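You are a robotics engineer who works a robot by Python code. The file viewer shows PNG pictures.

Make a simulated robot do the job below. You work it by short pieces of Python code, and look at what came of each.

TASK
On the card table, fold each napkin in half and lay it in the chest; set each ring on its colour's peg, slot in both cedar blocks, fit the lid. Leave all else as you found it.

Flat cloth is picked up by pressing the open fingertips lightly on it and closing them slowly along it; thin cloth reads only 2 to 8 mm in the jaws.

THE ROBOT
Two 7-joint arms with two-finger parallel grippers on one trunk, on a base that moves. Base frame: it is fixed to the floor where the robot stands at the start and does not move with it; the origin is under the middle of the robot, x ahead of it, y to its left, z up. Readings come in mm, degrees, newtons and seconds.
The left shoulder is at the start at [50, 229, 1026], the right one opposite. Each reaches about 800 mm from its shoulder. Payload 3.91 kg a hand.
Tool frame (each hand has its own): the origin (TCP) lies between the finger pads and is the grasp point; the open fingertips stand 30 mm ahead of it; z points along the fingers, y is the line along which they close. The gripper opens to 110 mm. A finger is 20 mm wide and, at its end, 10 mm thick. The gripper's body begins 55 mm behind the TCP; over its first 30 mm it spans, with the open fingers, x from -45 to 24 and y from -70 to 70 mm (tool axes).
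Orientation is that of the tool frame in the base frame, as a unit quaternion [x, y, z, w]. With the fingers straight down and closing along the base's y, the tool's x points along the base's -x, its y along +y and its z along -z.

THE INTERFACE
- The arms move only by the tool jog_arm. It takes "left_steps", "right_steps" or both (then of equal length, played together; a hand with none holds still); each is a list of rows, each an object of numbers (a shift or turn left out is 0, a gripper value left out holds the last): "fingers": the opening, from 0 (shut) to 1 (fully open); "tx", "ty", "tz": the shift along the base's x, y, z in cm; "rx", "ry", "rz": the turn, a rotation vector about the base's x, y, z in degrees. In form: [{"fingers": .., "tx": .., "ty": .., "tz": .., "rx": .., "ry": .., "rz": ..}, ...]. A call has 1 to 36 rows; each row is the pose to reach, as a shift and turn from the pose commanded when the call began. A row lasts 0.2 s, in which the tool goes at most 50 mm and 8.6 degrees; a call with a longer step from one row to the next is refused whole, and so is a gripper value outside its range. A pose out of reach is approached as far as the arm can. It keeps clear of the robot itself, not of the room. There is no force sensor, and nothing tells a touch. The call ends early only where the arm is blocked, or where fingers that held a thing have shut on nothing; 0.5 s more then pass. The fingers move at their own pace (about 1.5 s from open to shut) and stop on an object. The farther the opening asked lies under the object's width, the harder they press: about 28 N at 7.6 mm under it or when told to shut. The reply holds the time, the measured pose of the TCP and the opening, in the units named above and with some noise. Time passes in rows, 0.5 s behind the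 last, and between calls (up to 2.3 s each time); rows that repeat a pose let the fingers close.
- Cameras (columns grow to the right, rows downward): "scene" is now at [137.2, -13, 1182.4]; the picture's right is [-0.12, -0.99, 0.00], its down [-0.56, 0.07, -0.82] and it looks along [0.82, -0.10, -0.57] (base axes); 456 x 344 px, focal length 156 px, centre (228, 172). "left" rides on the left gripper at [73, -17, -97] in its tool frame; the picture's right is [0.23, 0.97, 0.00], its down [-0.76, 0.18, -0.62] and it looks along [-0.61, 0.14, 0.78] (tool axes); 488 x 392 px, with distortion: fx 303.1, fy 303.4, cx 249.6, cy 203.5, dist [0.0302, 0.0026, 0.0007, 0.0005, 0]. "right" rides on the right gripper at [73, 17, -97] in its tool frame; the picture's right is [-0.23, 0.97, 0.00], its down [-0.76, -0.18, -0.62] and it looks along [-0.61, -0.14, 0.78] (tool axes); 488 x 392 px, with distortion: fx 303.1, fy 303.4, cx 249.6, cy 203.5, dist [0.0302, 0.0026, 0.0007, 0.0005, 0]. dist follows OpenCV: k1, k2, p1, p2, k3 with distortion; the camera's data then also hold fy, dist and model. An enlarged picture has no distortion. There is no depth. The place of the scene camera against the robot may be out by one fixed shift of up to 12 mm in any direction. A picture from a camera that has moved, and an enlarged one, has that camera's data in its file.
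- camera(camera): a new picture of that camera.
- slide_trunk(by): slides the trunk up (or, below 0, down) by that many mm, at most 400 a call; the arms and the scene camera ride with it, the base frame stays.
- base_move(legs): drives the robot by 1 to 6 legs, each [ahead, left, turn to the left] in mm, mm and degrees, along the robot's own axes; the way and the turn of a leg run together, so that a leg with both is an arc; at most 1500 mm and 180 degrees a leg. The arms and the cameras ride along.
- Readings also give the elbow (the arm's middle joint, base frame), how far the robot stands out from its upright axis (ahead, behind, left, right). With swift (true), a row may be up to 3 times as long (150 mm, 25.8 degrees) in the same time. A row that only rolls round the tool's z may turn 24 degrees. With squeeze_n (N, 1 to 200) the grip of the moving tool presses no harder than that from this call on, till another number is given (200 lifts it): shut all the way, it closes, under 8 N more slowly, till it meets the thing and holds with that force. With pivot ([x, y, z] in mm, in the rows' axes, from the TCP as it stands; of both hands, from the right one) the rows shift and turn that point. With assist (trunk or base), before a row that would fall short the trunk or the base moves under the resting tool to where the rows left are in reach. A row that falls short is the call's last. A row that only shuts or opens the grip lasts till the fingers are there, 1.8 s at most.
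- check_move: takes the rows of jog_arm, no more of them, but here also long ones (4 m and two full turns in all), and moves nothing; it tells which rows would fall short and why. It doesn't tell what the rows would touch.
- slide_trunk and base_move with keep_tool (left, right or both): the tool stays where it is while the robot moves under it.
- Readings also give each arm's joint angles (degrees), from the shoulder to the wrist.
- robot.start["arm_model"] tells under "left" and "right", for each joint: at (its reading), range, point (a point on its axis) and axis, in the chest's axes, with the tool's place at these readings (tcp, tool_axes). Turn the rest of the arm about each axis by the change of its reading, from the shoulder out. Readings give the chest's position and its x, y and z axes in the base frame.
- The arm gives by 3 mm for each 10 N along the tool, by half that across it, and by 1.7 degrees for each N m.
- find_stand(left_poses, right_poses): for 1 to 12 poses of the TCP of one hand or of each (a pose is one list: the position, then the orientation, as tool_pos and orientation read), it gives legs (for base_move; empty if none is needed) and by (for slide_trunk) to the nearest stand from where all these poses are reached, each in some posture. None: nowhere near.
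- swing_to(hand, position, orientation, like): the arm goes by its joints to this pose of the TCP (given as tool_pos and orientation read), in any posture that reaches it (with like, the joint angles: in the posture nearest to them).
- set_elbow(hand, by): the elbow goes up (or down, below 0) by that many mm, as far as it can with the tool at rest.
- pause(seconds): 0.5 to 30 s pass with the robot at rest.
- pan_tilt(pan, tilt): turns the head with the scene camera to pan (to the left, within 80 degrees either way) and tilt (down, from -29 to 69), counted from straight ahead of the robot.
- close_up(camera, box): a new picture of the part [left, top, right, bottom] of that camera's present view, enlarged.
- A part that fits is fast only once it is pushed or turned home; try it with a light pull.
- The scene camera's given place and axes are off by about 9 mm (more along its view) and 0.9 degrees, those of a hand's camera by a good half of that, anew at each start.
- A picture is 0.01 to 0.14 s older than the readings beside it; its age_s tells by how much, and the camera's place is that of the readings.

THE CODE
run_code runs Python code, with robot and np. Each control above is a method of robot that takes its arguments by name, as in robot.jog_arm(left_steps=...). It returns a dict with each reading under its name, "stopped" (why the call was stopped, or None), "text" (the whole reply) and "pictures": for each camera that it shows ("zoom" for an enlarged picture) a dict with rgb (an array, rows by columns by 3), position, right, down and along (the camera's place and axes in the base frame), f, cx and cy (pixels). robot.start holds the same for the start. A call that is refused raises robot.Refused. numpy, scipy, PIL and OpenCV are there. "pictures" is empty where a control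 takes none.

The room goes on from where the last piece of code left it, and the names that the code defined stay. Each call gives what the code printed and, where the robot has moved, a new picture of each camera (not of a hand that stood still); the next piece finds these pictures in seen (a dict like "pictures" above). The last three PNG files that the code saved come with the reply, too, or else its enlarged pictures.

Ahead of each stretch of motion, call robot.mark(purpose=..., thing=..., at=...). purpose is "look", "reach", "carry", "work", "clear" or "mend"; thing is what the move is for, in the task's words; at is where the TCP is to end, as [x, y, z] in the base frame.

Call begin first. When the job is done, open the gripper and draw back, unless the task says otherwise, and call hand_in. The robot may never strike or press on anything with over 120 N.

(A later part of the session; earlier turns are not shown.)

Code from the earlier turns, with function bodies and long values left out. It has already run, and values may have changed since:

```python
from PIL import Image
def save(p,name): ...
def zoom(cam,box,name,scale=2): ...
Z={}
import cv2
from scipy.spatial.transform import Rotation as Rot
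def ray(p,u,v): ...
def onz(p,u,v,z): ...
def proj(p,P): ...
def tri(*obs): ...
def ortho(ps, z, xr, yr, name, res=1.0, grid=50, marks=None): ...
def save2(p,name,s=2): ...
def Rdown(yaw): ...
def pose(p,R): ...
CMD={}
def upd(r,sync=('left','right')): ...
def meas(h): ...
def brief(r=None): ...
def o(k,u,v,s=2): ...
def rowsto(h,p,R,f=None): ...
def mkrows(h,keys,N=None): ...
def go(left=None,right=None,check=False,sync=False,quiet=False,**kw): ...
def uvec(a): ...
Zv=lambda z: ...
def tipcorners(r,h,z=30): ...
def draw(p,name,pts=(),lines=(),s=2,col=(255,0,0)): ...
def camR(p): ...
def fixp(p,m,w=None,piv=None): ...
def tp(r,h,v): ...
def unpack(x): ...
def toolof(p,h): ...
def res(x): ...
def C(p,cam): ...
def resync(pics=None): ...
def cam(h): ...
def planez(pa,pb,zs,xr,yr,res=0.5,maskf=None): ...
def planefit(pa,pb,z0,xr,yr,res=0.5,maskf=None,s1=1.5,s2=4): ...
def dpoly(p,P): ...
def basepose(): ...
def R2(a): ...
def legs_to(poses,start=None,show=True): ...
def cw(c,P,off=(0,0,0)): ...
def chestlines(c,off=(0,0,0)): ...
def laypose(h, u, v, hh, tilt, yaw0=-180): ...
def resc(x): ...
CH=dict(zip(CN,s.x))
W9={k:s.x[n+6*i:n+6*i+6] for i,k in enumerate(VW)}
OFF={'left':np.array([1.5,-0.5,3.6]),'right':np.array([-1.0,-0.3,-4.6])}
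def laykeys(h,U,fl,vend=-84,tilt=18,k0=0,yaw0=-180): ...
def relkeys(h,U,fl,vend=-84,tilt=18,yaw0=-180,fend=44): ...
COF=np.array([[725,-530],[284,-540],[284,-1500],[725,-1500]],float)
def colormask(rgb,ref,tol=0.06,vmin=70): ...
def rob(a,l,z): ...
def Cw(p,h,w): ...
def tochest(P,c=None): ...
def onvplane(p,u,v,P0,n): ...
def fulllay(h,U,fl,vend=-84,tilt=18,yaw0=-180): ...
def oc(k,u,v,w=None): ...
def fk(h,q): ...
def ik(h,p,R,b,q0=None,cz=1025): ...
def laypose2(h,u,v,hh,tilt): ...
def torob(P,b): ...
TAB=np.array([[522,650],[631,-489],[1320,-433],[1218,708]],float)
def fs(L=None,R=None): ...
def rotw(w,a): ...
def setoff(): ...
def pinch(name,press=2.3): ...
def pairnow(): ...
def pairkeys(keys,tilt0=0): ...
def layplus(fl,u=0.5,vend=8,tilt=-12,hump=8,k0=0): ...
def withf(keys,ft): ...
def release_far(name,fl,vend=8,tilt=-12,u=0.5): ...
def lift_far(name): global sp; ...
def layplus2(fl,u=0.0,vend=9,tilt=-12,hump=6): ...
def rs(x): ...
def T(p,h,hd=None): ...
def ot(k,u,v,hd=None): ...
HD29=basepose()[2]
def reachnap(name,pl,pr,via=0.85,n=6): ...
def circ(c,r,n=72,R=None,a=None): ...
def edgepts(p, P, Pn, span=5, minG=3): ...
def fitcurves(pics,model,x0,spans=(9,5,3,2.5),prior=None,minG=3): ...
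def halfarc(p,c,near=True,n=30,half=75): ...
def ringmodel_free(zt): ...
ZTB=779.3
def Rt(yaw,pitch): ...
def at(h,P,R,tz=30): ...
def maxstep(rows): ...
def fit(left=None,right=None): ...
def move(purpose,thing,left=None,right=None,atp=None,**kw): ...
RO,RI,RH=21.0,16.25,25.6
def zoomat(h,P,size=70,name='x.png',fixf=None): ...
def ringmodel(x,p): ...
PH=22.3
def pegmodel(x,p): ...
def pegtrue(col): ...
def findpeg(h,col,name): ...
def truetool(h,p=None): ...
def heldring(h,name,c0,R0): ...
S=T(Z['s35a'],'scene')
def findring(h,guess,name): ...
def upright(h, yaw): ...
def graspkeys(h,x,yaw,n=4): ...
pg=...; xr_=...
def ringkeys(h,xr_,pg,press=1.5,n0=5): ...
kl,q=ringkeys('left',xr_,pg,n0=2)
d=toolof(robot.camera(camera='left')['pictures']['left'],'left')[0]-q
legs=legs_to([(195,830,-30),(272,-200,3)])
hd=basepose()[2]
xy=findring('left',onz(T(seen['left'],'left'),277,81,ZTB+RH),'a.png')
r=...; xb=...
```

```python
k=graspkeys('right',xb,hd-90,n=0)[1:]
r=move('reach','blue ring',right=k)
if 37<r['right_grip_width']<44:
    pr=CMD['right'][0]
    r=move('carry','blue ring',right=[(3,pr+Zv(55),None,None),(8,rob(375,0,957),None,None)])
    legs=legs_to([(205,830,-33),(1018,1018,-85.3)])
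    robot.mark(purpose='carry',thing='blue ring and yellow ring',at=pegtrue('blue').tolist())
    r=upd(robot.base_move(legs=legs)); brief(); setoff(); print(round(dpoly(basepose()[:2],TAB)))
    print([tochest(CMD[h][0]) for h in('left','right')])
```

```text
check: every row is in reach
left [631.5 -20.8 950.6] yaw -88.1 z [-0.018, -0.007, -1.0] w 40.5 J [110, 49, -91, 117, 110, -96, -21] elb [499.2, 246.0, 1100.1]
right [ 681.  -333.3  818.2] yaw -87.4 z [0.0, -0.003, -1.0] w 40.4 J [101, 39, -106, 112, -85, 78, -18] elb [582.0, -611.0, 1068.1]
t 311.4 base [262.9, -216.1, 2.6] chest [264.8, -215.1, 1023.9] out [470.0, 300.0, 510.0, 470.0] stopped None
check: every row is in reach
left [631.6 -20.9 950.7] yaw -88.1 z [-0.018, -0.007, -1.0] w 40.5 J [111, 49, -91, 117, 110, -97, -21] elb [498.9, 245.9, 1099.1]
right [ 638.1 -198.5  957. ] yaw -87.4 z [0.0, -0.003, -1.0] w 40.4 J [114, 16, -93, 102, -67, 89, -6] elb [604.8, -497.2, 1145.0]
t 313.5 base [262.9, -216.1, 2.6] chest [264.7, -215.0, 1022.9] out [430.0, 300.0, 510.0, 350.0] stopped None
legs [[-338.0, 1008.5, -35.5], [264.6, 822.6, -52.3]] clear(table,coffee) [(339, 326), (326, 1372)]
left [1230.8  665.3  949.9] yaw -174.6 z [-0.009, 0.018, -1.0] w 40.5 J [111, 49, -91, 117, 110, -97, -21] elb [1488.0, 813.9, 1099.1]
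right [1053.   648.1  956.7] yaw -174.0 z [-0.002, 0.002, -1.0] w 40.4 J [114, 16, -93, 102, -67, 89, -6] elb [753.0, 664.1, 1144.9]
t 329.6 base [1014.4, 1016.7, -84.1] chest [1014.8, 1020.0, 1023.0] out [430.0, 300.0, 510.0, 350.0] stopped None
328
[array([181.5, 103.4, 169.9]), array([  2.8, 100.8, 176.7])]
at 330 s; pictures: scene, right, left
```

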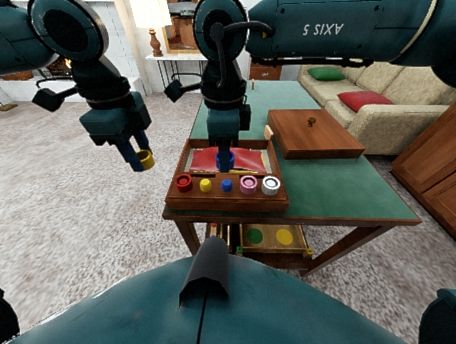

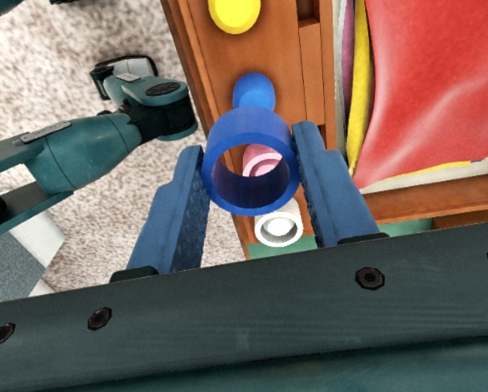

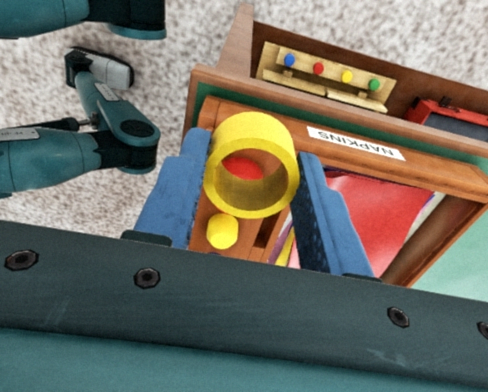

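```python
resync(); hd=basepose()[2]
xr_,ct=heldring('right','a.png',np.array([0,0,9.4]),Rot.identity())
pg=findpeg('right','blue','b.png')
Image.open('a.png').save('a.png')
```

```text
right held ring top [1053.4  647.1  943. ] tilt [-0.1 -0.4] in tool [-0.3  0.   9.1] err 0.54 [168]
right blue peg top [1050.4  644.3  854.9] vs model [-0.1  0.   0.5] err 0.48 [94]
at 330 s; pictures: x.png, b.png, a.png
```

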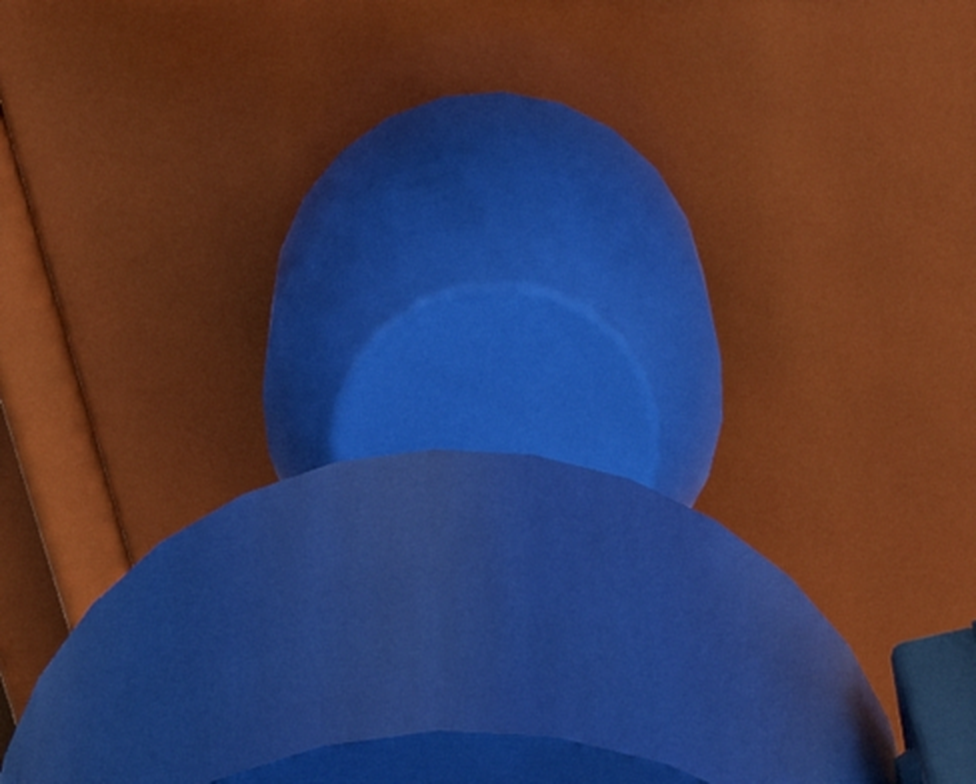

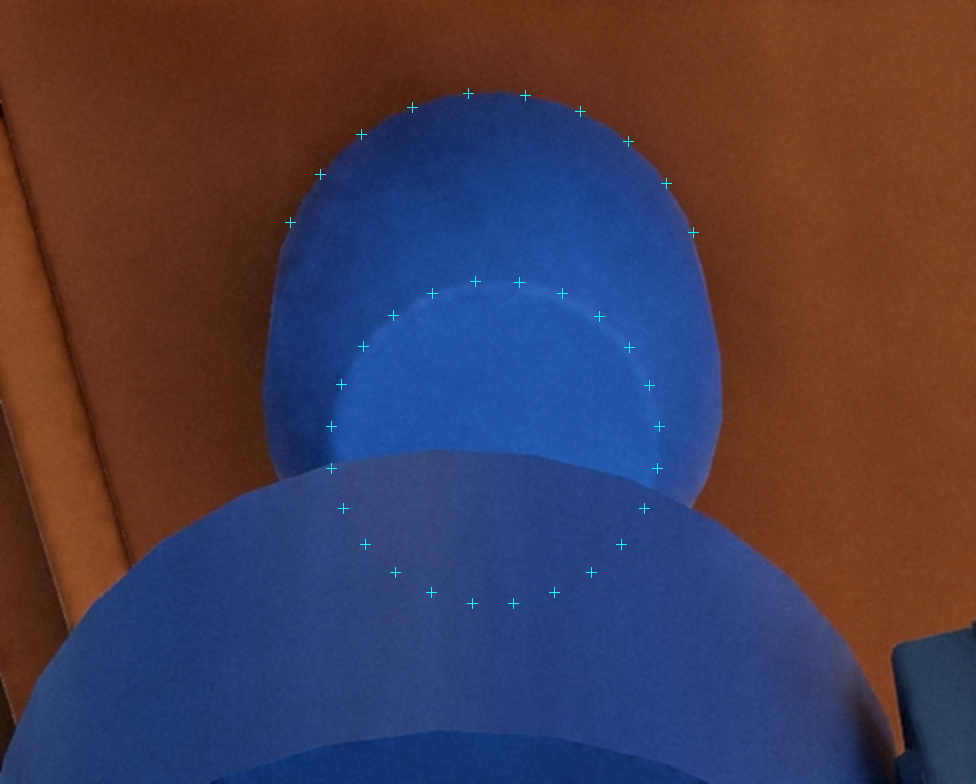

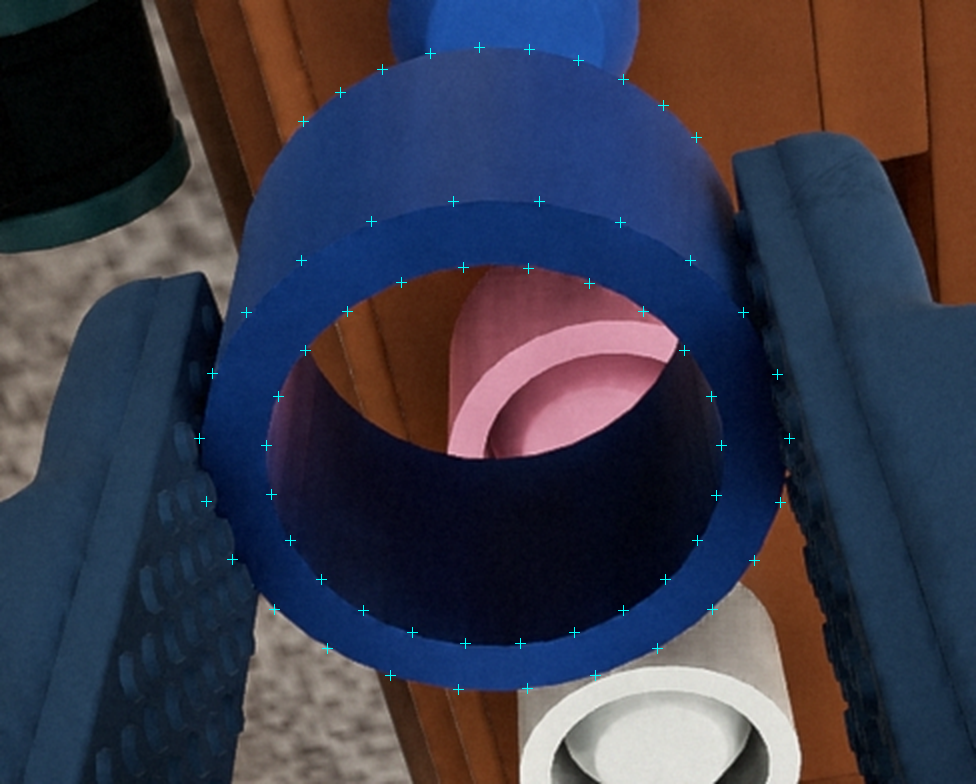

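```python
kr,q=ringkeys('right',xr_,pg,n0=3)
r=move('carry','blue ring',right=kr)
d=toolof(robot.camera(camera='right')['pictures']['right'],'right')[0]-q; print('pose - seat',d)
if abs(d[2])<2.5:
    p0,R0=CMD['right']; over=cw(CH,[CH['dp']-8,97.2,0])[0]; over[2]=0
    r=move('carry','yellow ring',right=[(1,None,None,58),(4,p0+Zv(45),None,58),(13,rob(430,-240,954),Rdown(hd-110),36)],
        left=[(6,None,None,None),(13,over-OFF['left']+Zv(942),None,None)],atp=pegtrue('yellow'))
    resync()
    xr_,ct=heldring('left','a.png',np.array([0,0,9.4]),Rot.identity())
    pg=findpeg('left','yellow','b.png')
    Z['s38a']=zoom('scene',[155,140,295,245],'c.png'); Image.open('a.png').save('a.png')
```

```text
check: every row is in reach
left [1229.9  665.4  950.2] yaw -174.6 z [-0.009, 0.018, -1.0] w 40.5 J [111, 49, -91, 117, 110, -97, -21] elb [1488.0, 813.9, 1099.1]
right [1049.6  645.4  870.3] yaw -174.0 z [-0.01, 0.003, -1.0] w 40.4 J [106, 16, -100, 106, -76, 81, -3] elb [753.8, 648.9, 1104.2]
t 331.6 base [1014.2, 1016.8, -84.1] chest [1014.1, 1020.0, 1022.8] out [430.0, 300.0, 510.0, 350.0] stopped None
pose - seat [-0.8  0.2 -1.6]
check: every row is in reach
left [1094.8  648.1  938.9] yaw -174.6 z [-0.011, 0.018, -1.0] w 40.5 J [109, 24, -91, 107, 109, -91, -8] elb [1385.0, 731.2, 1115.0]
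right [817.1 568.4 953.8] yaw 166.0 z [0.0, 0.004, -1.0] w 35.2 J [115, 53, -99, 106, -72, 96, -18] elb [574.0, 739.9, 1103.9]
t 335.3 base [1014.2, 1016.8, -84.1] chest [1014.1, 1020.1, 1022.3] out [500.0, 300.0, 390.0, 530.0] stopped None
left held ring top [1097.9  649.   932.7] tilt [-0.2 -0. ] in tool [ 0.6 -0.2  9.5] err 0.44 [167]
left yellow peg top [1105.5  650.6  856.1] vs model [-0.6  1.7  1.7] err 0.47 [96]
at 335 s; pictures: scene, right, left, b.png, c.png, a.png
```

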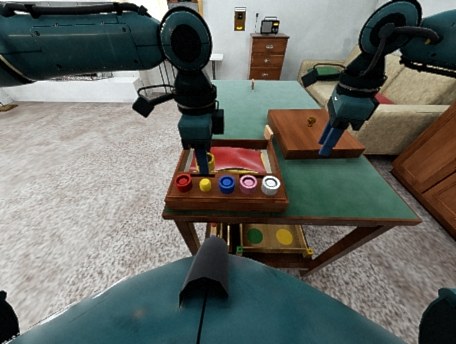

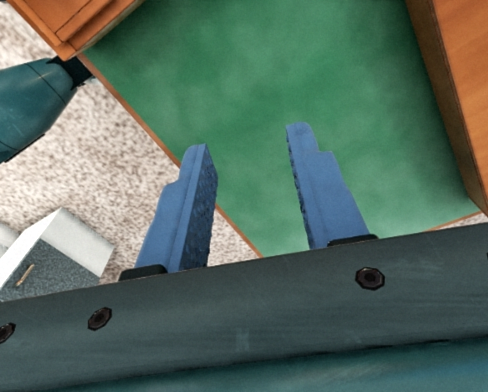

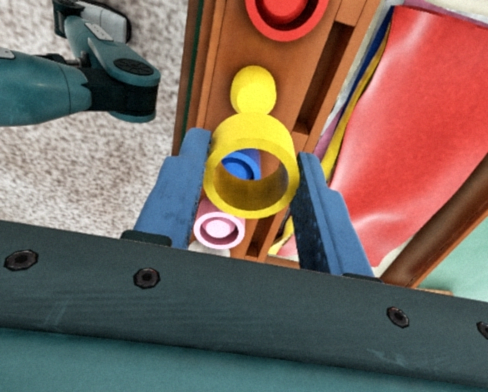

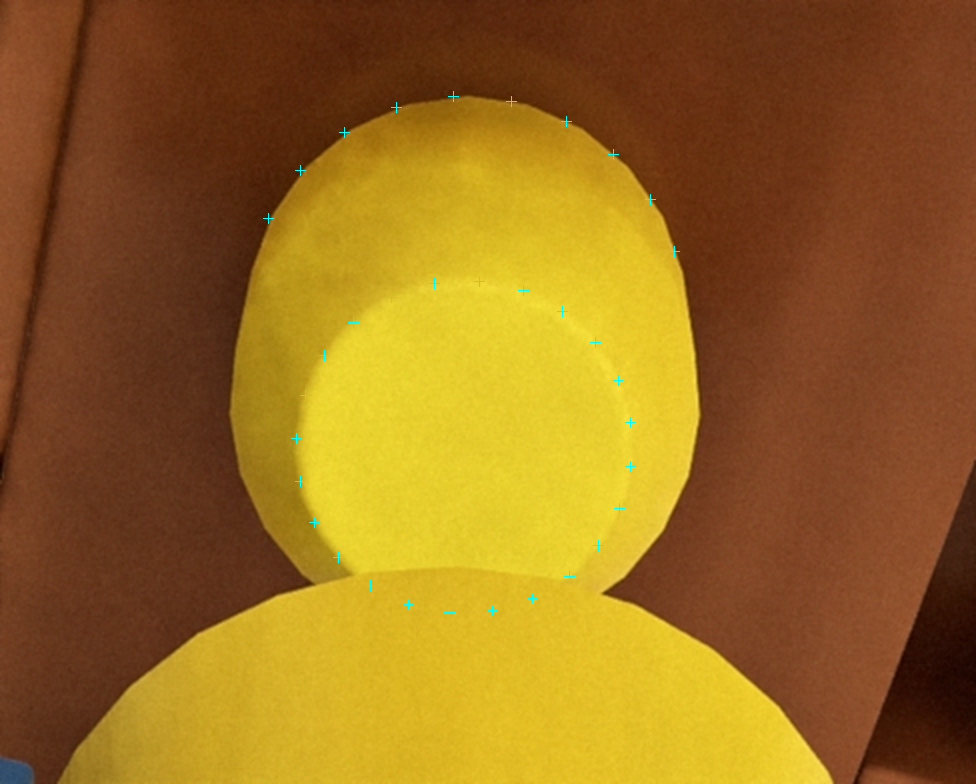

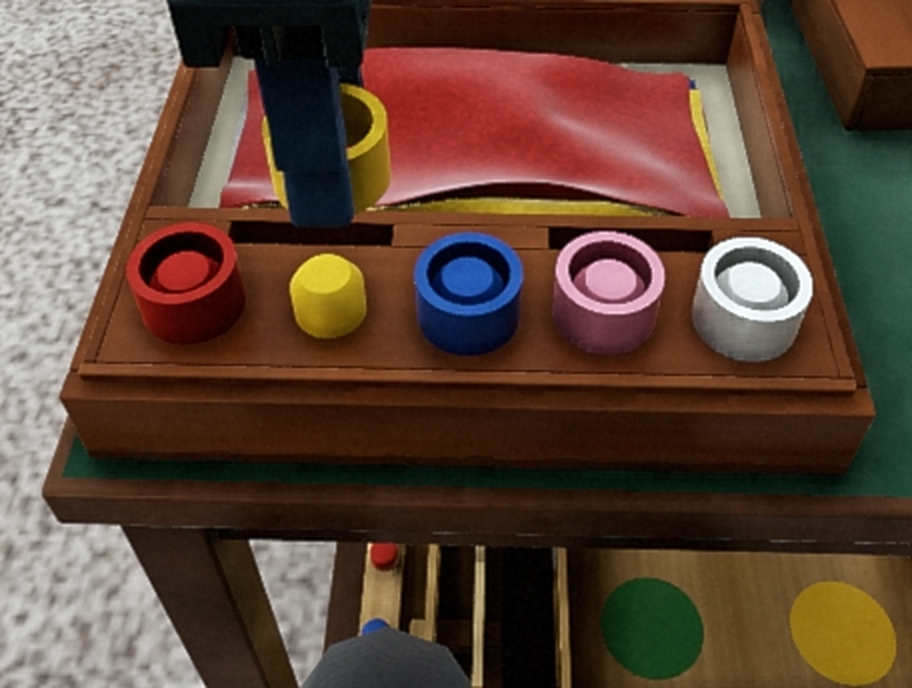

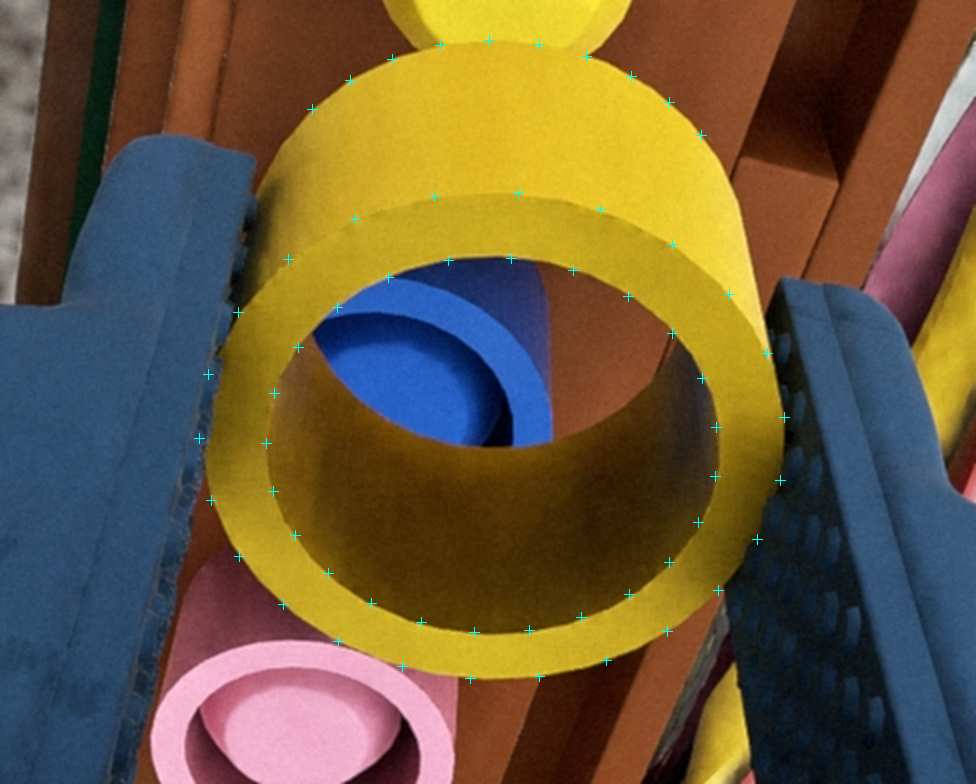

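```python
kl,q=ringkeys('left',xr_,pg,n0=2)
r=move('carry','yellow ring',left=kl)
d=toolof(robot.camera(camera='left')['pictures']['left'],'left')[0]-q; print('pose - seat',d)
if abs(d[2])<2.5:
    p0,R0=CMD['left']
    r=move('clear','yellow ring',left=[(1,None,None,58),(4,p0+Zv(45),None,58),(10,rob(400,230,975),Rdown(hd-90),None)])
    Z['s39a']=zoom('scene',[160,130,300,235],'a.png')
    Z['s39b']=zoom('scene',[255,100,375,190],'b.png')
```

```text
check: every row is in reach
left [1102.5  649.4  864.9] yaw -174.6 z [-0.011, 0.016, -1.0] w 40.5 J [102, 26, -97, 111, 100, -84, -6] elb [1392.9, 726.0, 1081.0]
right [817.3 568.7 954.1] yaw 166.1 z [0.0, 0.004, -1.0] w 35.2 J [115, 53, -99, 106, -73, 96, -18] elb [573.9, 739.9, 1105.1]
t 337.2 base [1014.2, 1016.8, -84.1] chest [1014.2, 1020.2, 1022.7] out [500.0, 300.0, 410.0, 530.0] stopped None
pose - seat [ 0.1 -0.3 -0.8]
check: every row is in reach
left [1283.4  644.8  975.6] yaw -174.2 z [-0.002, -0.002, -1.0] w 57.4 J [113, 54, -91, 111, 109, -102, -32] elb [1505.0, 838.0, 1098.1]
right [817.2 568.6 953.9] yaw 166.0 z [0.0, 0.004, -1.0] w 35.2 J [115, 53, -99, 106, -73, 96, -18] elb [574.0, 741.0, 1105.0]
t 340.1 base [1014.2, 1016.8, -84.1] chest [1014.1, 1020.0, 1022.8] out [500.0, 300.0, 530.0, 530.0] stopped None
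at 340 s; pictures: scene, left, a.png, b.png
```

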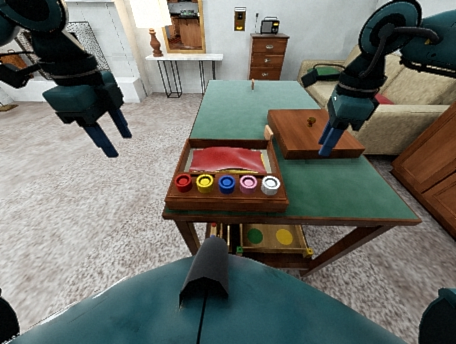

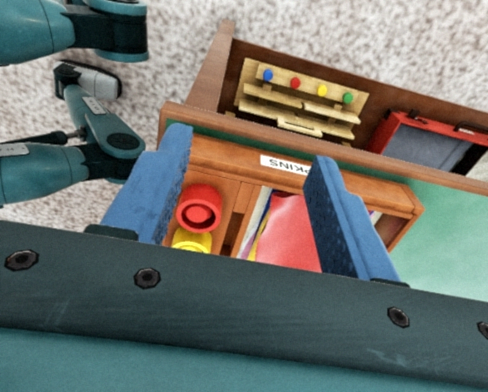

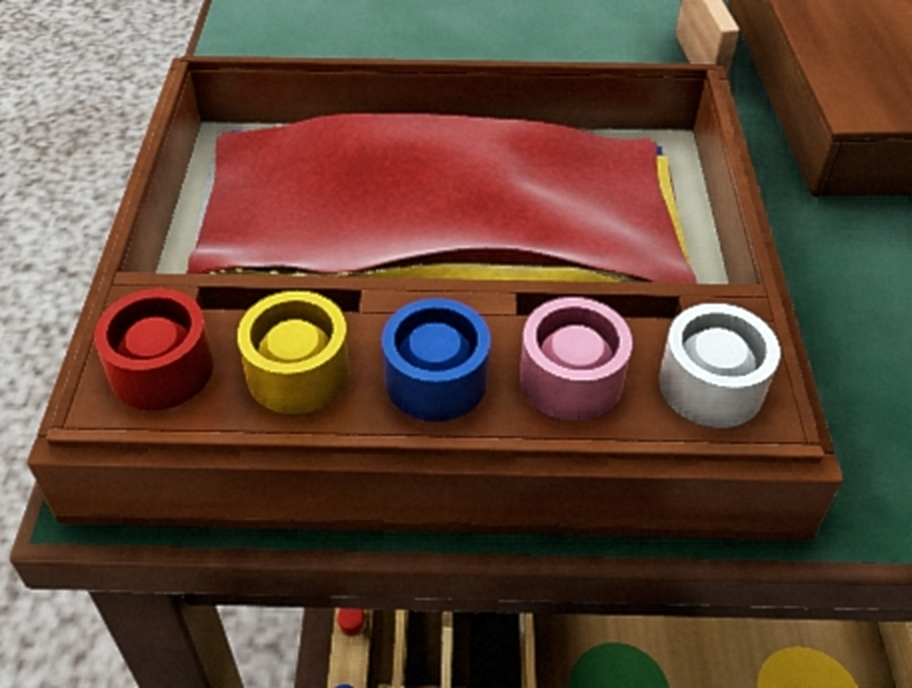

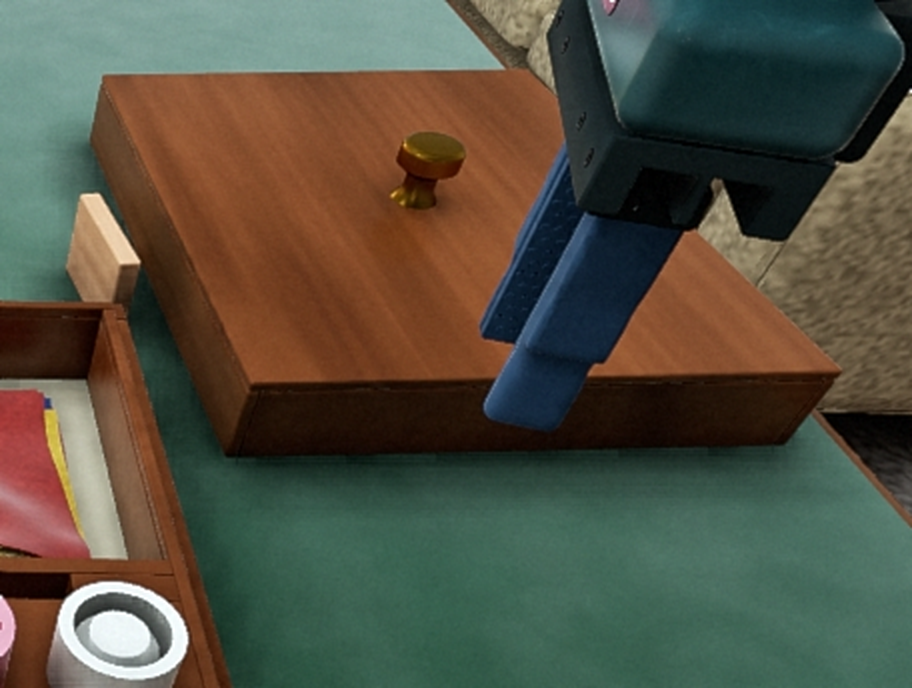

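```python
def boxedges(c,R,hd_,cam_pos,n=12,sil_only=False,skip=None):
    P=[];Pn=[]; cl=R.inv().apply(np.array(cam_pos)-c); hd_=np.array(hd_,float)
    for ax in range(3):
        i,j=[k for k in range(3) if k!=ax]
        for si in(-1,1):
            for sj in(-1,1):
                vi=si*cl[i]>hd_[i]; vj=sj*cl[j]>hd_[j]
                if not(vi or vj) or (sil_only and vi and vj): continue
                if skip and skip(ax,{i:si,j:sj}): continue
                m=max(4,int(n*min(1,hd_[ax]/hd_.max()*1.5))); Q=np.zeros((m,3)); Q[:,ax]=np.linspace(-1,1,m)*(hd_[ax]-2); Q[:,i]=si*hd_[i]; Q[:,j]=sj*hd_[j]
                e=np.zeros(3); e[ax]=1; N=np.cross(Q-cl,e); N/=np.linalg.norm(N,axis=1,keepdims=True)
                P.append(Q); Pn.append(Q+N)
    return R.apply(np.vstack(P))+c,R.apply(np.vstack(Pn))+c
def edgepts(p,P,Pn,span=5,minG=3,_old=edgepts): return _old(p,P,Pn,span,minG)
def boxmodel(x0fix):
    # x: cx,cy,yaw,L,T,H (standing on the table)
    c0=np.r_[x0fix[:2],ZTB+x0fix[5]/2]; R0=Rot.from_euler('z',x0fix[2],degrees=True)
    def m(x,p):
        c=np.r_[x[:2],ZTB+x[5]/2]; R=Rot.from_euler('z',x[2],degrees=True)
        camfix=c+R.apply(R0.inv().apply(p['position']-c0))
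        return boxedges(c,R,np.array(x[3:6])/2,camfix,n=20)
    return m
pR=T(Z['r8b'],'right',-84.7)
a=onz(pR,339/2,406/2,ZTB); b=onz(pR,585/2,317/2,ZTB); print(a,b,[onz(pR,u/2,v/2,ZTB+48) for u,v in[(372,472),(384,510),(654,380),(657,421)]])
pL=T(Z['l29b'],'left',HD29); print([onz(pL,u/2,v/2,ZTB) for u,v in[(497,160),(553,175)]],[onz(pL,u/2,v/2,ZTB+48) for u,v in[(626,363),(690,385),(378,711)]])
```

```text
[910.7 366.2 779.3] [927.6 299.6 779.3] [array([912.8, 367.2, 827.3]), array([901.6, 363.6, 827.3]), array([928.2, 300. , 827.3]), array([917.4, 297.3, 827.3])]
[array([ 976.4, -317.5,  779.3]), array([ 966.9, -318.6,  779.3])] [array([ 978.4, -319. ,  827.3]), array([ 967.8, -319.3,  827.3]), array([ 964.2, -249.6,  827.3])]
at 340 s; pictures: none, as the robot has not moved
```

```python
x0=np.array([914,331.5,104,69,11.3,48]); m=boxmodel(x0)
B2,e,n=fitcurves([pR],m,x0,spans=(6,4,2.5,2),minG=2); print('block2',np.round(B2,2).tolist(),e,n); draw(pR,'a.png',pts=m(B2,pR)[0][::2],col=(255,0,255))
x0=np.array([970.5,-284.5,93,69,11,48]); m=boxmodel(x0)
B1,e,n=fitcurves([pL],m,x0,spans=(10,6,4,2.5),minG=2,prior=lambda x:[(x[3]-B2[3])/0.1]); print('block1',np.round(B1,2).tolist(),e,n); draw(pL,'b.png',pts=m(B1,pL)[0][::2],col=(255,0,255))
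S=T(Z['s39b'],'scene'); print([onz(S,u/2,v/2,ZTB) for u,v in[(224,457),(786,445),(91,142)]])
for hh in(38,40,42): print([onz(S,u/2,v/2,ZTB+hh) for u,v in[(249,383),(840,374),(104,76),(527,70)]])
```

```text
Traceback (most recent call last):
  File "code95", line 3, in <module>
    B2,e,n=fitcurves([pR],m,x0,spans=(6,4,2.5,2),minG=2); print('block2',np.round(B2,2).tolist(),e,n); draw(pR,'a.png',pts=m(B2,pR)[0][::2],col=(255,0,255))
           ~~~~~~~~~^^^^^^^^^^^^^^^^^^^^^^^^^^^^^^^^^^^^
  File "code72", line 25, in fitcurves
    s=least_squares(f,x,loss='cauchy',f_scale=0.6 if sp_<6 else 1.5); x=s.x
  File "code72", line 23, in f
    e=[((proj(p,model(x,p)[0])-uv)*n).sum(1)[ok] for p,(uv,n,ok) in zip(pics,E)]
         ~~~~~~~~~~~~~~~~~~~~~^~~
ValueError: operands could not be broadcast together with shapes (84,2) (132,2)
at 340 s; pictures: none, as the robot has not moved
```

```python
def boxlist(c,R,hd_,cam_pos,n=20,sil_only=False,skip=None):
    cl=R.inv().apply(np.array(cam_pos)-c); hd_=np.array(hd_,float); U=[];E=[]
    for ax in range(3):
        i,j=[k for k in range(3) if k!=ax]
        for si in(-1,1):
            for sj in(-1,1):
                vi=si*cl[i]>hd_[i]; vj=sj*cl[j]>hd_[j]
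                if not(vi or vj) or (sil_only and vi and vj): continue
                if skip and skip(ax,{i:si,j:sj}): continue
                m=max(5,int(n*min(1,hd_[ax]/hd_.max()*1.5))); Q=np.zeros((m,3)); Q[:,ax]=np.linspace(-1,1,m)*(1-2.5/hd_[ax]); Q[:,i]=si; Q[:,j]=sj
                e=np.zeros((m,3)); e[:,ax]=1; U.append(Q); E.append(e)
    return np.vstack(U),np.vstack(E)
def boxM(parse,x0,keep=None,**kw):
    cache={}
    def m(x,p):
        if id(p) not in cache:
            c,R,hd_=parse(x0); U,E=boxlist(c,R,hd_,p['position'],**kw)
            if keep is not None:
                k=keep(p,R.apply(U*hd_)+c); U,E=U[k],E[k]
            cache[id(p)]=(U,E)
        U,E=cache[id(p)]; c,R,hd_=parse(x); P=R.apply(U*hd_)+c; N=np.cross(P-p['position'],R.apply(E)); N/=np.linalg.norm(N,axis=1,keepdims=True)
        return P,P+N
    return m
def standing(x): return np.r_[x[:2],ZTB+x[5]/2],Rot.from_euler('z',x[2],degrees=True),np.array(x[3:6])/2
def nofinger(p,P,rad=5):
    a=cv2.GaussianBlur(p['rgb'],(0,0),1.5).astype(int); m=((a[...,2]>a[...,0]+12)&(a[...,2]>=a[...,1])).astype(np.uint8); m=cv2.dilate(m,np.ones((2*rad+1,2*rad+1)))
    uv=np.round(proj(p,P)).astype(int); H,W=m.shape; ok=(uv[:,0]>=0)&(uv[:,0]<W)&(uv[:,1]>=0)&(uv[:,1]<H)
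    return ok&(m[uv[:,1].clip(0,H-1),uv[:,0].clip(0,W-1)]==0)
x0=np.array([914,331.5,104,69,11.3,48]); m=boxM(standing,x0)
B2,e,n=fitcurves([pR],m,x0,spans=(6,4,2.5,2),minG=2); print('block2',np.round(B2,2).tolist(),e,n); draw(pR,'a.png',pts=m(B2,pR)[0][::2],col=(255,0,255))
x0=np.array([970.5,-284.5,93,69,11,48]); m=boxM(standing,x0,keep=nofinger)
B1,e,n=fitcurves([pL],m,x0,spans=(10,6,4,2.5),minG=2,prior=lambda x:[(x[3]-B2[3])/0.1]); print('block1',np.round(B1,2).tolist(),e,n); draw(pL,'b.png',pts=m(B1,pL)[0][::2],col=(255,0,255))
S=T(Z['s39b'],'scene'); print([onz(S,u/2,v/2,ZTB) for u,v in[(224,457),(786,445),(91,142)]])
for hh in(38,40,42): print([onz(S,u/2,v/2,ZTB+hh) for u,v in[(249,383),(840,374),(104,76),(527,70)]])
```

```text
block2 [914.3, 331.93, 103.66, 68.66, 11.31, 45.82] 0.09296769252143192 [133]
block1 [969.06, -283.3, 92.57, 68.66, 11.79, 45.49] 0.1791259856295131 [99]
[array([860.7, 452.9, 779.3]), array([588.8, 414.7, 779.3]), array([904.2, 145.6, 779.3])]
[array([858. , 444. , 817.3]), array([583.6, 407.5, 817.3]), array([901.8, 131.2, 817.3]), array([627.8,  92.5, 817.3])]
[array([858.9, 446.7, 819.3]), array([586.1, 410.4, 819.3]), array([902.5, 135.7, 819.3]), array([630.1,  97.2, 819.3])]
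[array([859.9, 449.3, 821.3]), array([588.7, 413.2, 821.3]), array([903.2, 140.1, 821.3]), array([632.4, 101.8, 821.3])]
at 340 s; pictures: a.png, b.png
```

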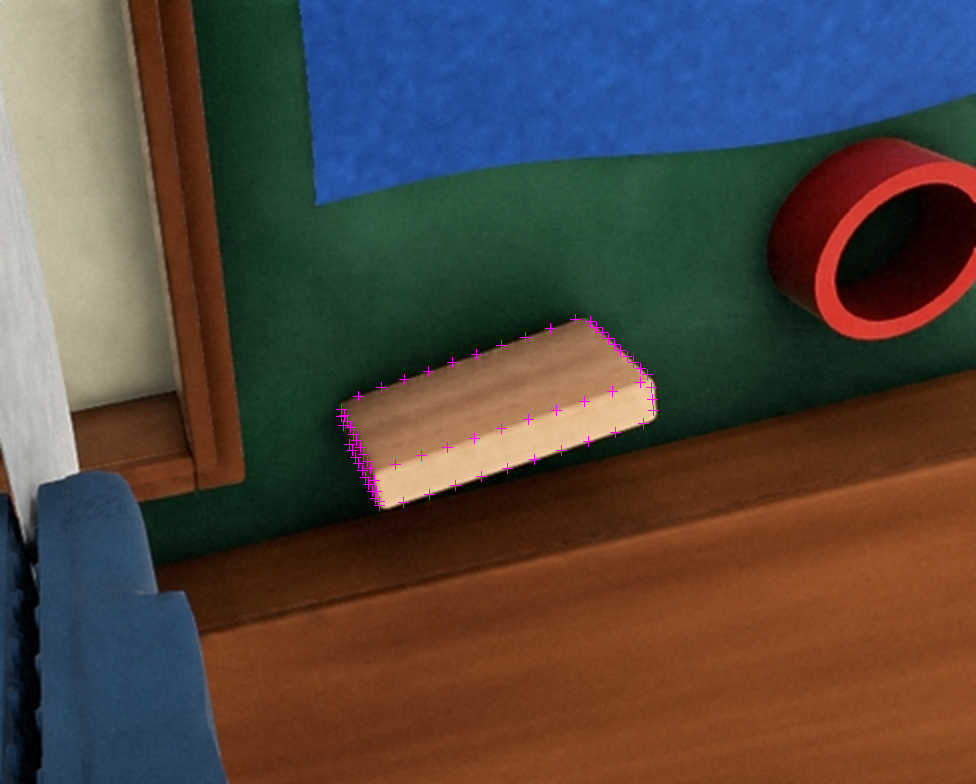

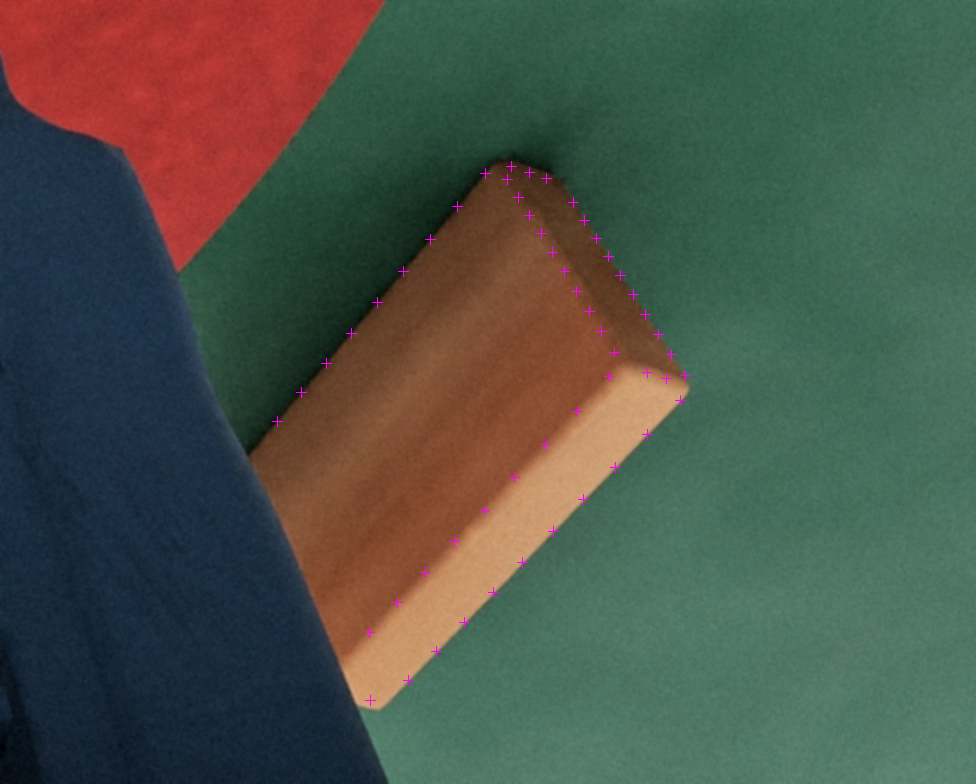

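```python
for b in[(285,-200,25),(285,-200,30)]:
    q,e=ik('right',(969,-283,860),Rdown(-87.4),b); print(b,np.round(q),e)
legs=legs_to([(190,830,-27),(280,-200,27)])
robot.mark(purpose='reach',thing='cedar block',at=[969,-283,842])
r=upd(robot.base_move(legs=legs)); brief(); setoff(); print(round(dpoly(basepose()[:2],TAB)),round(dpoly(basepose()[:2],COF)))
```

```text
(285, -200, 25) [ 100.   42. -104.   58.  -80.   87.  -53.] 0.0
(285, -200, 30) [ 102.   52. -106.   66.  -81.   87.  -50.] 0.0
legs [[-322.6, -820.7, 57.1], [93.4, -1069.1, 54.0]] clear(table,coffee) [(328, 1373), (322, 340)]
left [558.3 198.2 975.5] yaw -61.8 z [0.002, -0.001, -1.0] w 57.4 J [113, 54, -91, 111, 109, -102, -32] elb [295.9, 328.9, 1097.9]
right [ 805.4 -204.3  954.1] yaw -81.6 z [-0.003, -0.0, -1.0] w 35.2 J [115, 53, -99, 106, -73, 96, -18] elb [739.1, -494.0, 1105.1]
t 356.9 base [312.4, -197.6, 28.4] chest [313.0, -193.5, 1022.9] out [500.0, 300.0, 530.0, 530.0] stopped None
288 346
at 357 s; pictures: scene, right, left
```

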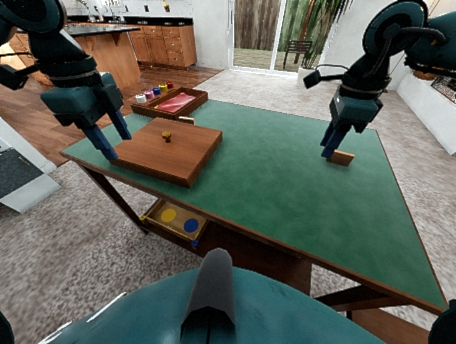

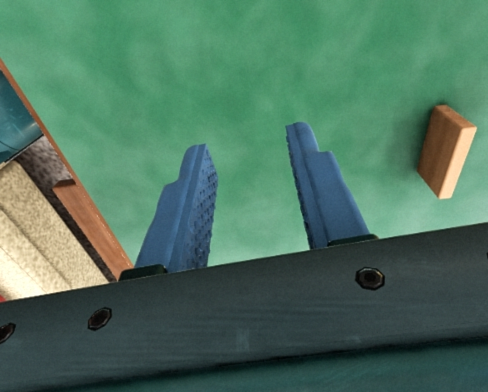

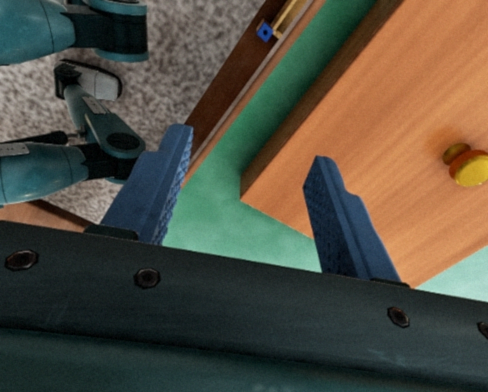

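```python
def gam(p,g=0.45):
    q=dict(p); q.pop('_sm',None); q['rgb']=(255*(cv2.GaussianBlur(p['rgb'],(0,0),0.6)/255.)**g).astype(np.uint8); return q
def slotlines(sg,depths,c=None):
    c=c or CH; return [cw(c,[[sg*c['us0'],c['vs0'],c['hsh']-d],[sg*c['us1'],c['vs0'],c['hsh']-d],[sg*c['us1'],c['vs1'],c['hsh']-d],[sg*c['us0'],c['vs1'],c['hsh']-d],[sg*c['us0'],c['vs0'],c['hsh']-d]]) for d in depths]
p=gam(Cw(Z['r9a'],'right',W9['r9'])); draw(p,'a.png',s=3,pts=[L[k] for L in slotlines(-1,[0,10,20,30,40]) for k in(1,2)],col=(0,255,255)); Image.open('a.png').crop((600,0,1100,800)).save('a.png')
p=gam(Cw(Z['l9a'],'left',W9['l9'])); draw(p,'b.png',s=3,pts=[L[k] for L in slotlines(1,[0,10,20,30,40]) for k in(0,3)],col=(0,255,255)); Image.open('b.png').crop((500,200,900,800)).save('b.png')
resync()
def findblock(h,x0,name,size=120):
    p=zoomat(h,np.r_[x0[:2],ZTB+25],size,fixf=lambda p:T(p,h))
    def parse(x): return np.r_[x[:2],x[3]],Rot.from_euler('z',x[2],degrees=True),np.array(x[4:7])/2
    y0=np.r_[x0[:3],ZTB+23,BD]; m=boxM(parse,y0,keep=nofinger)
    x,e,n=fitcurves([p],m,y0,spans=(14,8,4,2.5),minG=2,prior=lambda x:np.r_[(x[4:7]-BD)/[0.1,0.3,0.3],(x[3]-x[6]/2-ZTB)/0.5])
    draw(p,name,pts=m(x,p)[0][::2],col=(255,0,255)); print('block',np.round(x,2).tolist(),round(e,2),n); return x
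BD=np.array([68.8,11.5,45.7])
b1=findblock('right',B1,'c.png')
Image.open('a.png').save('a.png');Image.open('b.png').save('b.png')
```

```text
block [965.42, -278.38, 91.74, 805.3, 68.8, 8.65, 52.02] 0.46 [59]
at 357 s; pictures: c.png, a.png, b.png
```

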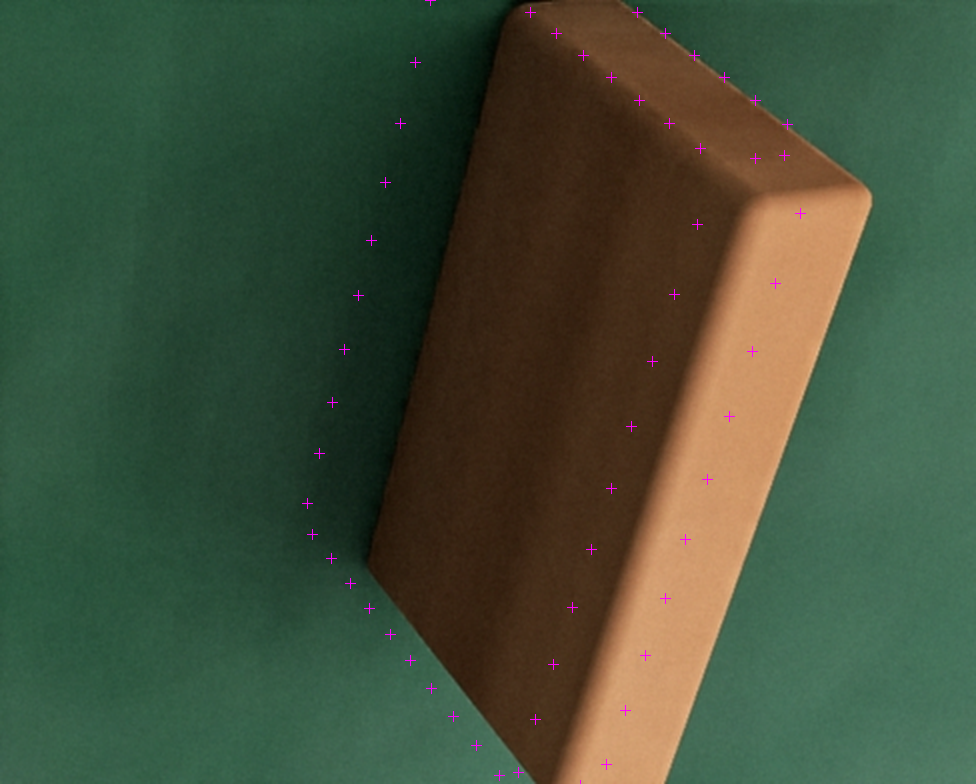

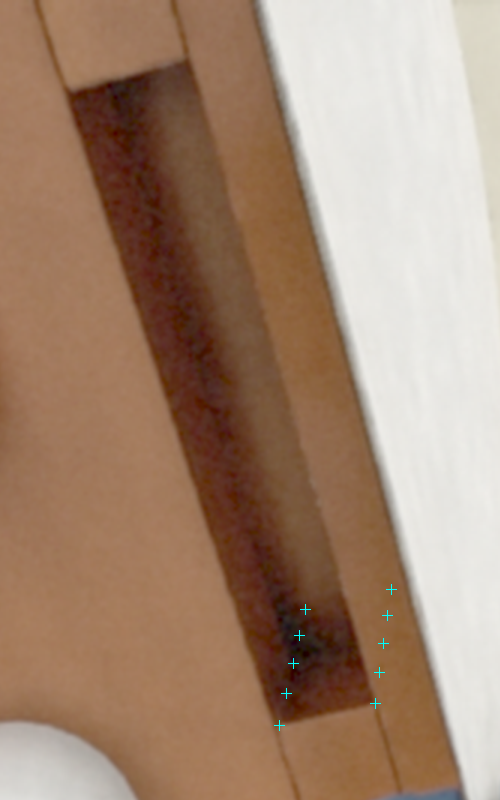

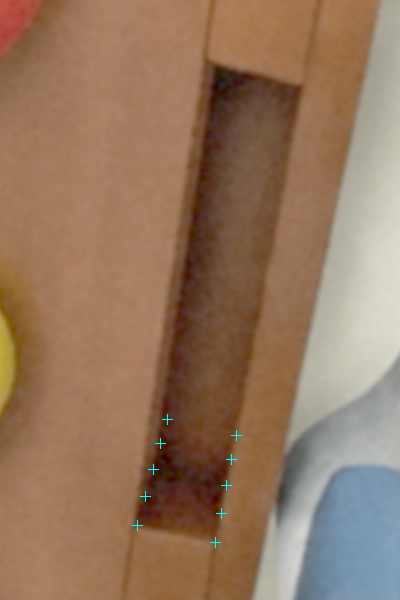

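```python
p=Cw(Z['r8a'],'right',W9['r8']); print([(hh,(proj(p,cw(CH,[-CH['Lb'],CH['vA'],hh]))[0]*2).round()) for hh in(24,27,30,33)],'seam at (608,601)')
pr_=T(seen['right'],'right'); a=onz(pr_,461,127,ZTB+45.7); b=onz(pr_,477,126,ZTB+45.7); c=onz(pr_,438,199,ZTB+45.7); d=onz(pr_,450,198,ZTB+45.7); print(a,b,c,d)
g=(a+b+c+d)/4
b1=findblock('right',np.r_[g[:2],93],'c.png',size=160)
```

```text
[(24, array([618., 592.])), (27, array([615., 598.])), (30, array([611., 603.])), (33, array([608., 609.]))] seam at (608,601)
[ 967.3 -250.1  825. ] [ 978.9 -250.4  825. ] [ 971.2 -320.9  825. ] [ 981.5 -320.7  825. ]
block [975.31, -285.42, 92.28, 802.05, 68.81, 11.25, 45.43] 0.12 [105]
at 357 s; pictures: x.png, c.png
```

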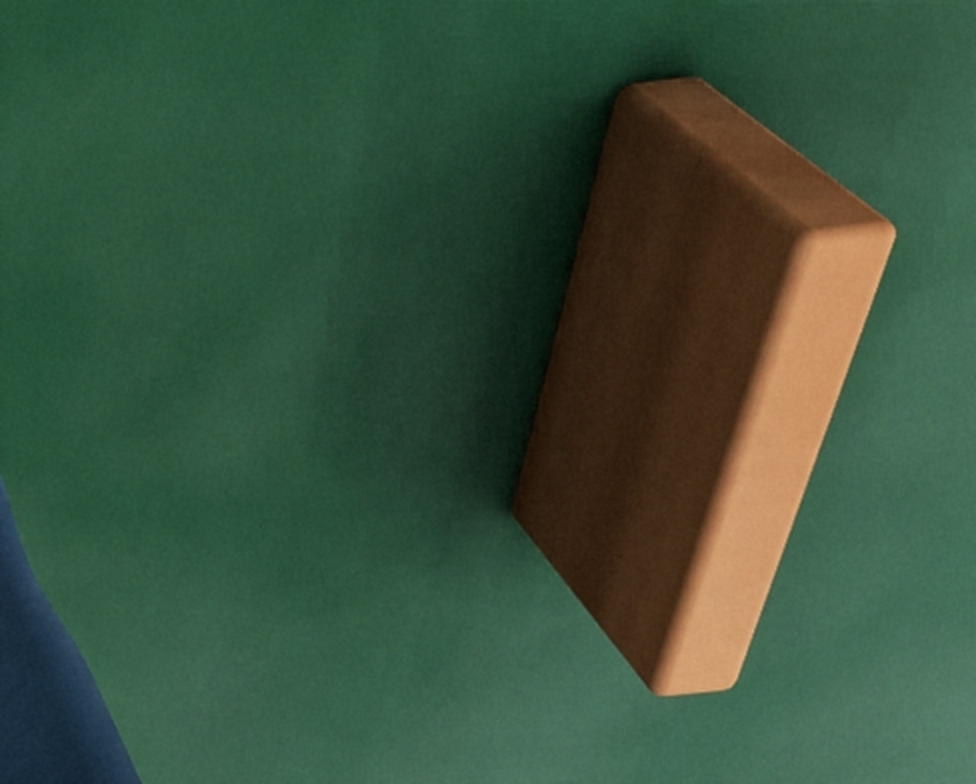

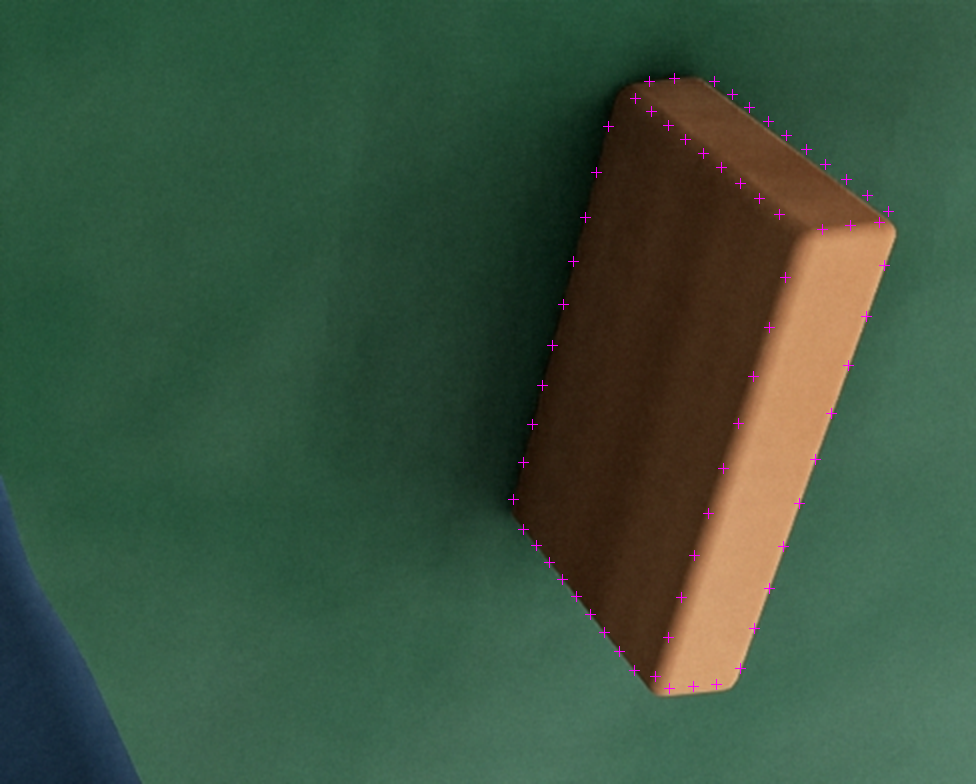

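```python
def blockgrasp(b,off,yaw):
    R=upright('right',yaw); xdir=Rdown(yaw).apply([1,0,0])
    g=np.r_[b[:2],b[3]-b[6]/2+27.5+30]+off*xdir-OFF['right']; return g,R
g,R=blockgrasp(b1,9,b1[2]-180)
r=move('reach','cedar block',right=[(7,g+Zv(55),R,32),(8,g+Zv(45),R,None)],atp=g)
resync()
b1=findblock('right',b1[:3],'c.png',size=130)
```

```text
check: every row is in reach
left [558.6 198.  975.6] yaw -61.8 z [0.002, -0.001, -1.0] w 57.4 J [113, 54, -91, 111, 109, -102, -32] elb [295.9, 328.9, 1097.9]
right [ 973.3 -276.5  886. ] yaw -87.4 z [0.003, 0.006, -1.0] w 32.2 J [105, 52, -104, 71, -80, 90, -46] elb [752.1, -481.8, 1070.9]
t 358.8 base [312.4, -197.7, 28.4] chest [313.3, -193.8, 1022.8] out [610.0, 300.0, 530.0, 520.0] stopped None
block [975.16, -284.49, 92.24, 802.85, 68.79, 10.99, 47.31] 0.23 [119]
at 359 s; pictures: scene, right, x.png, c.png
```

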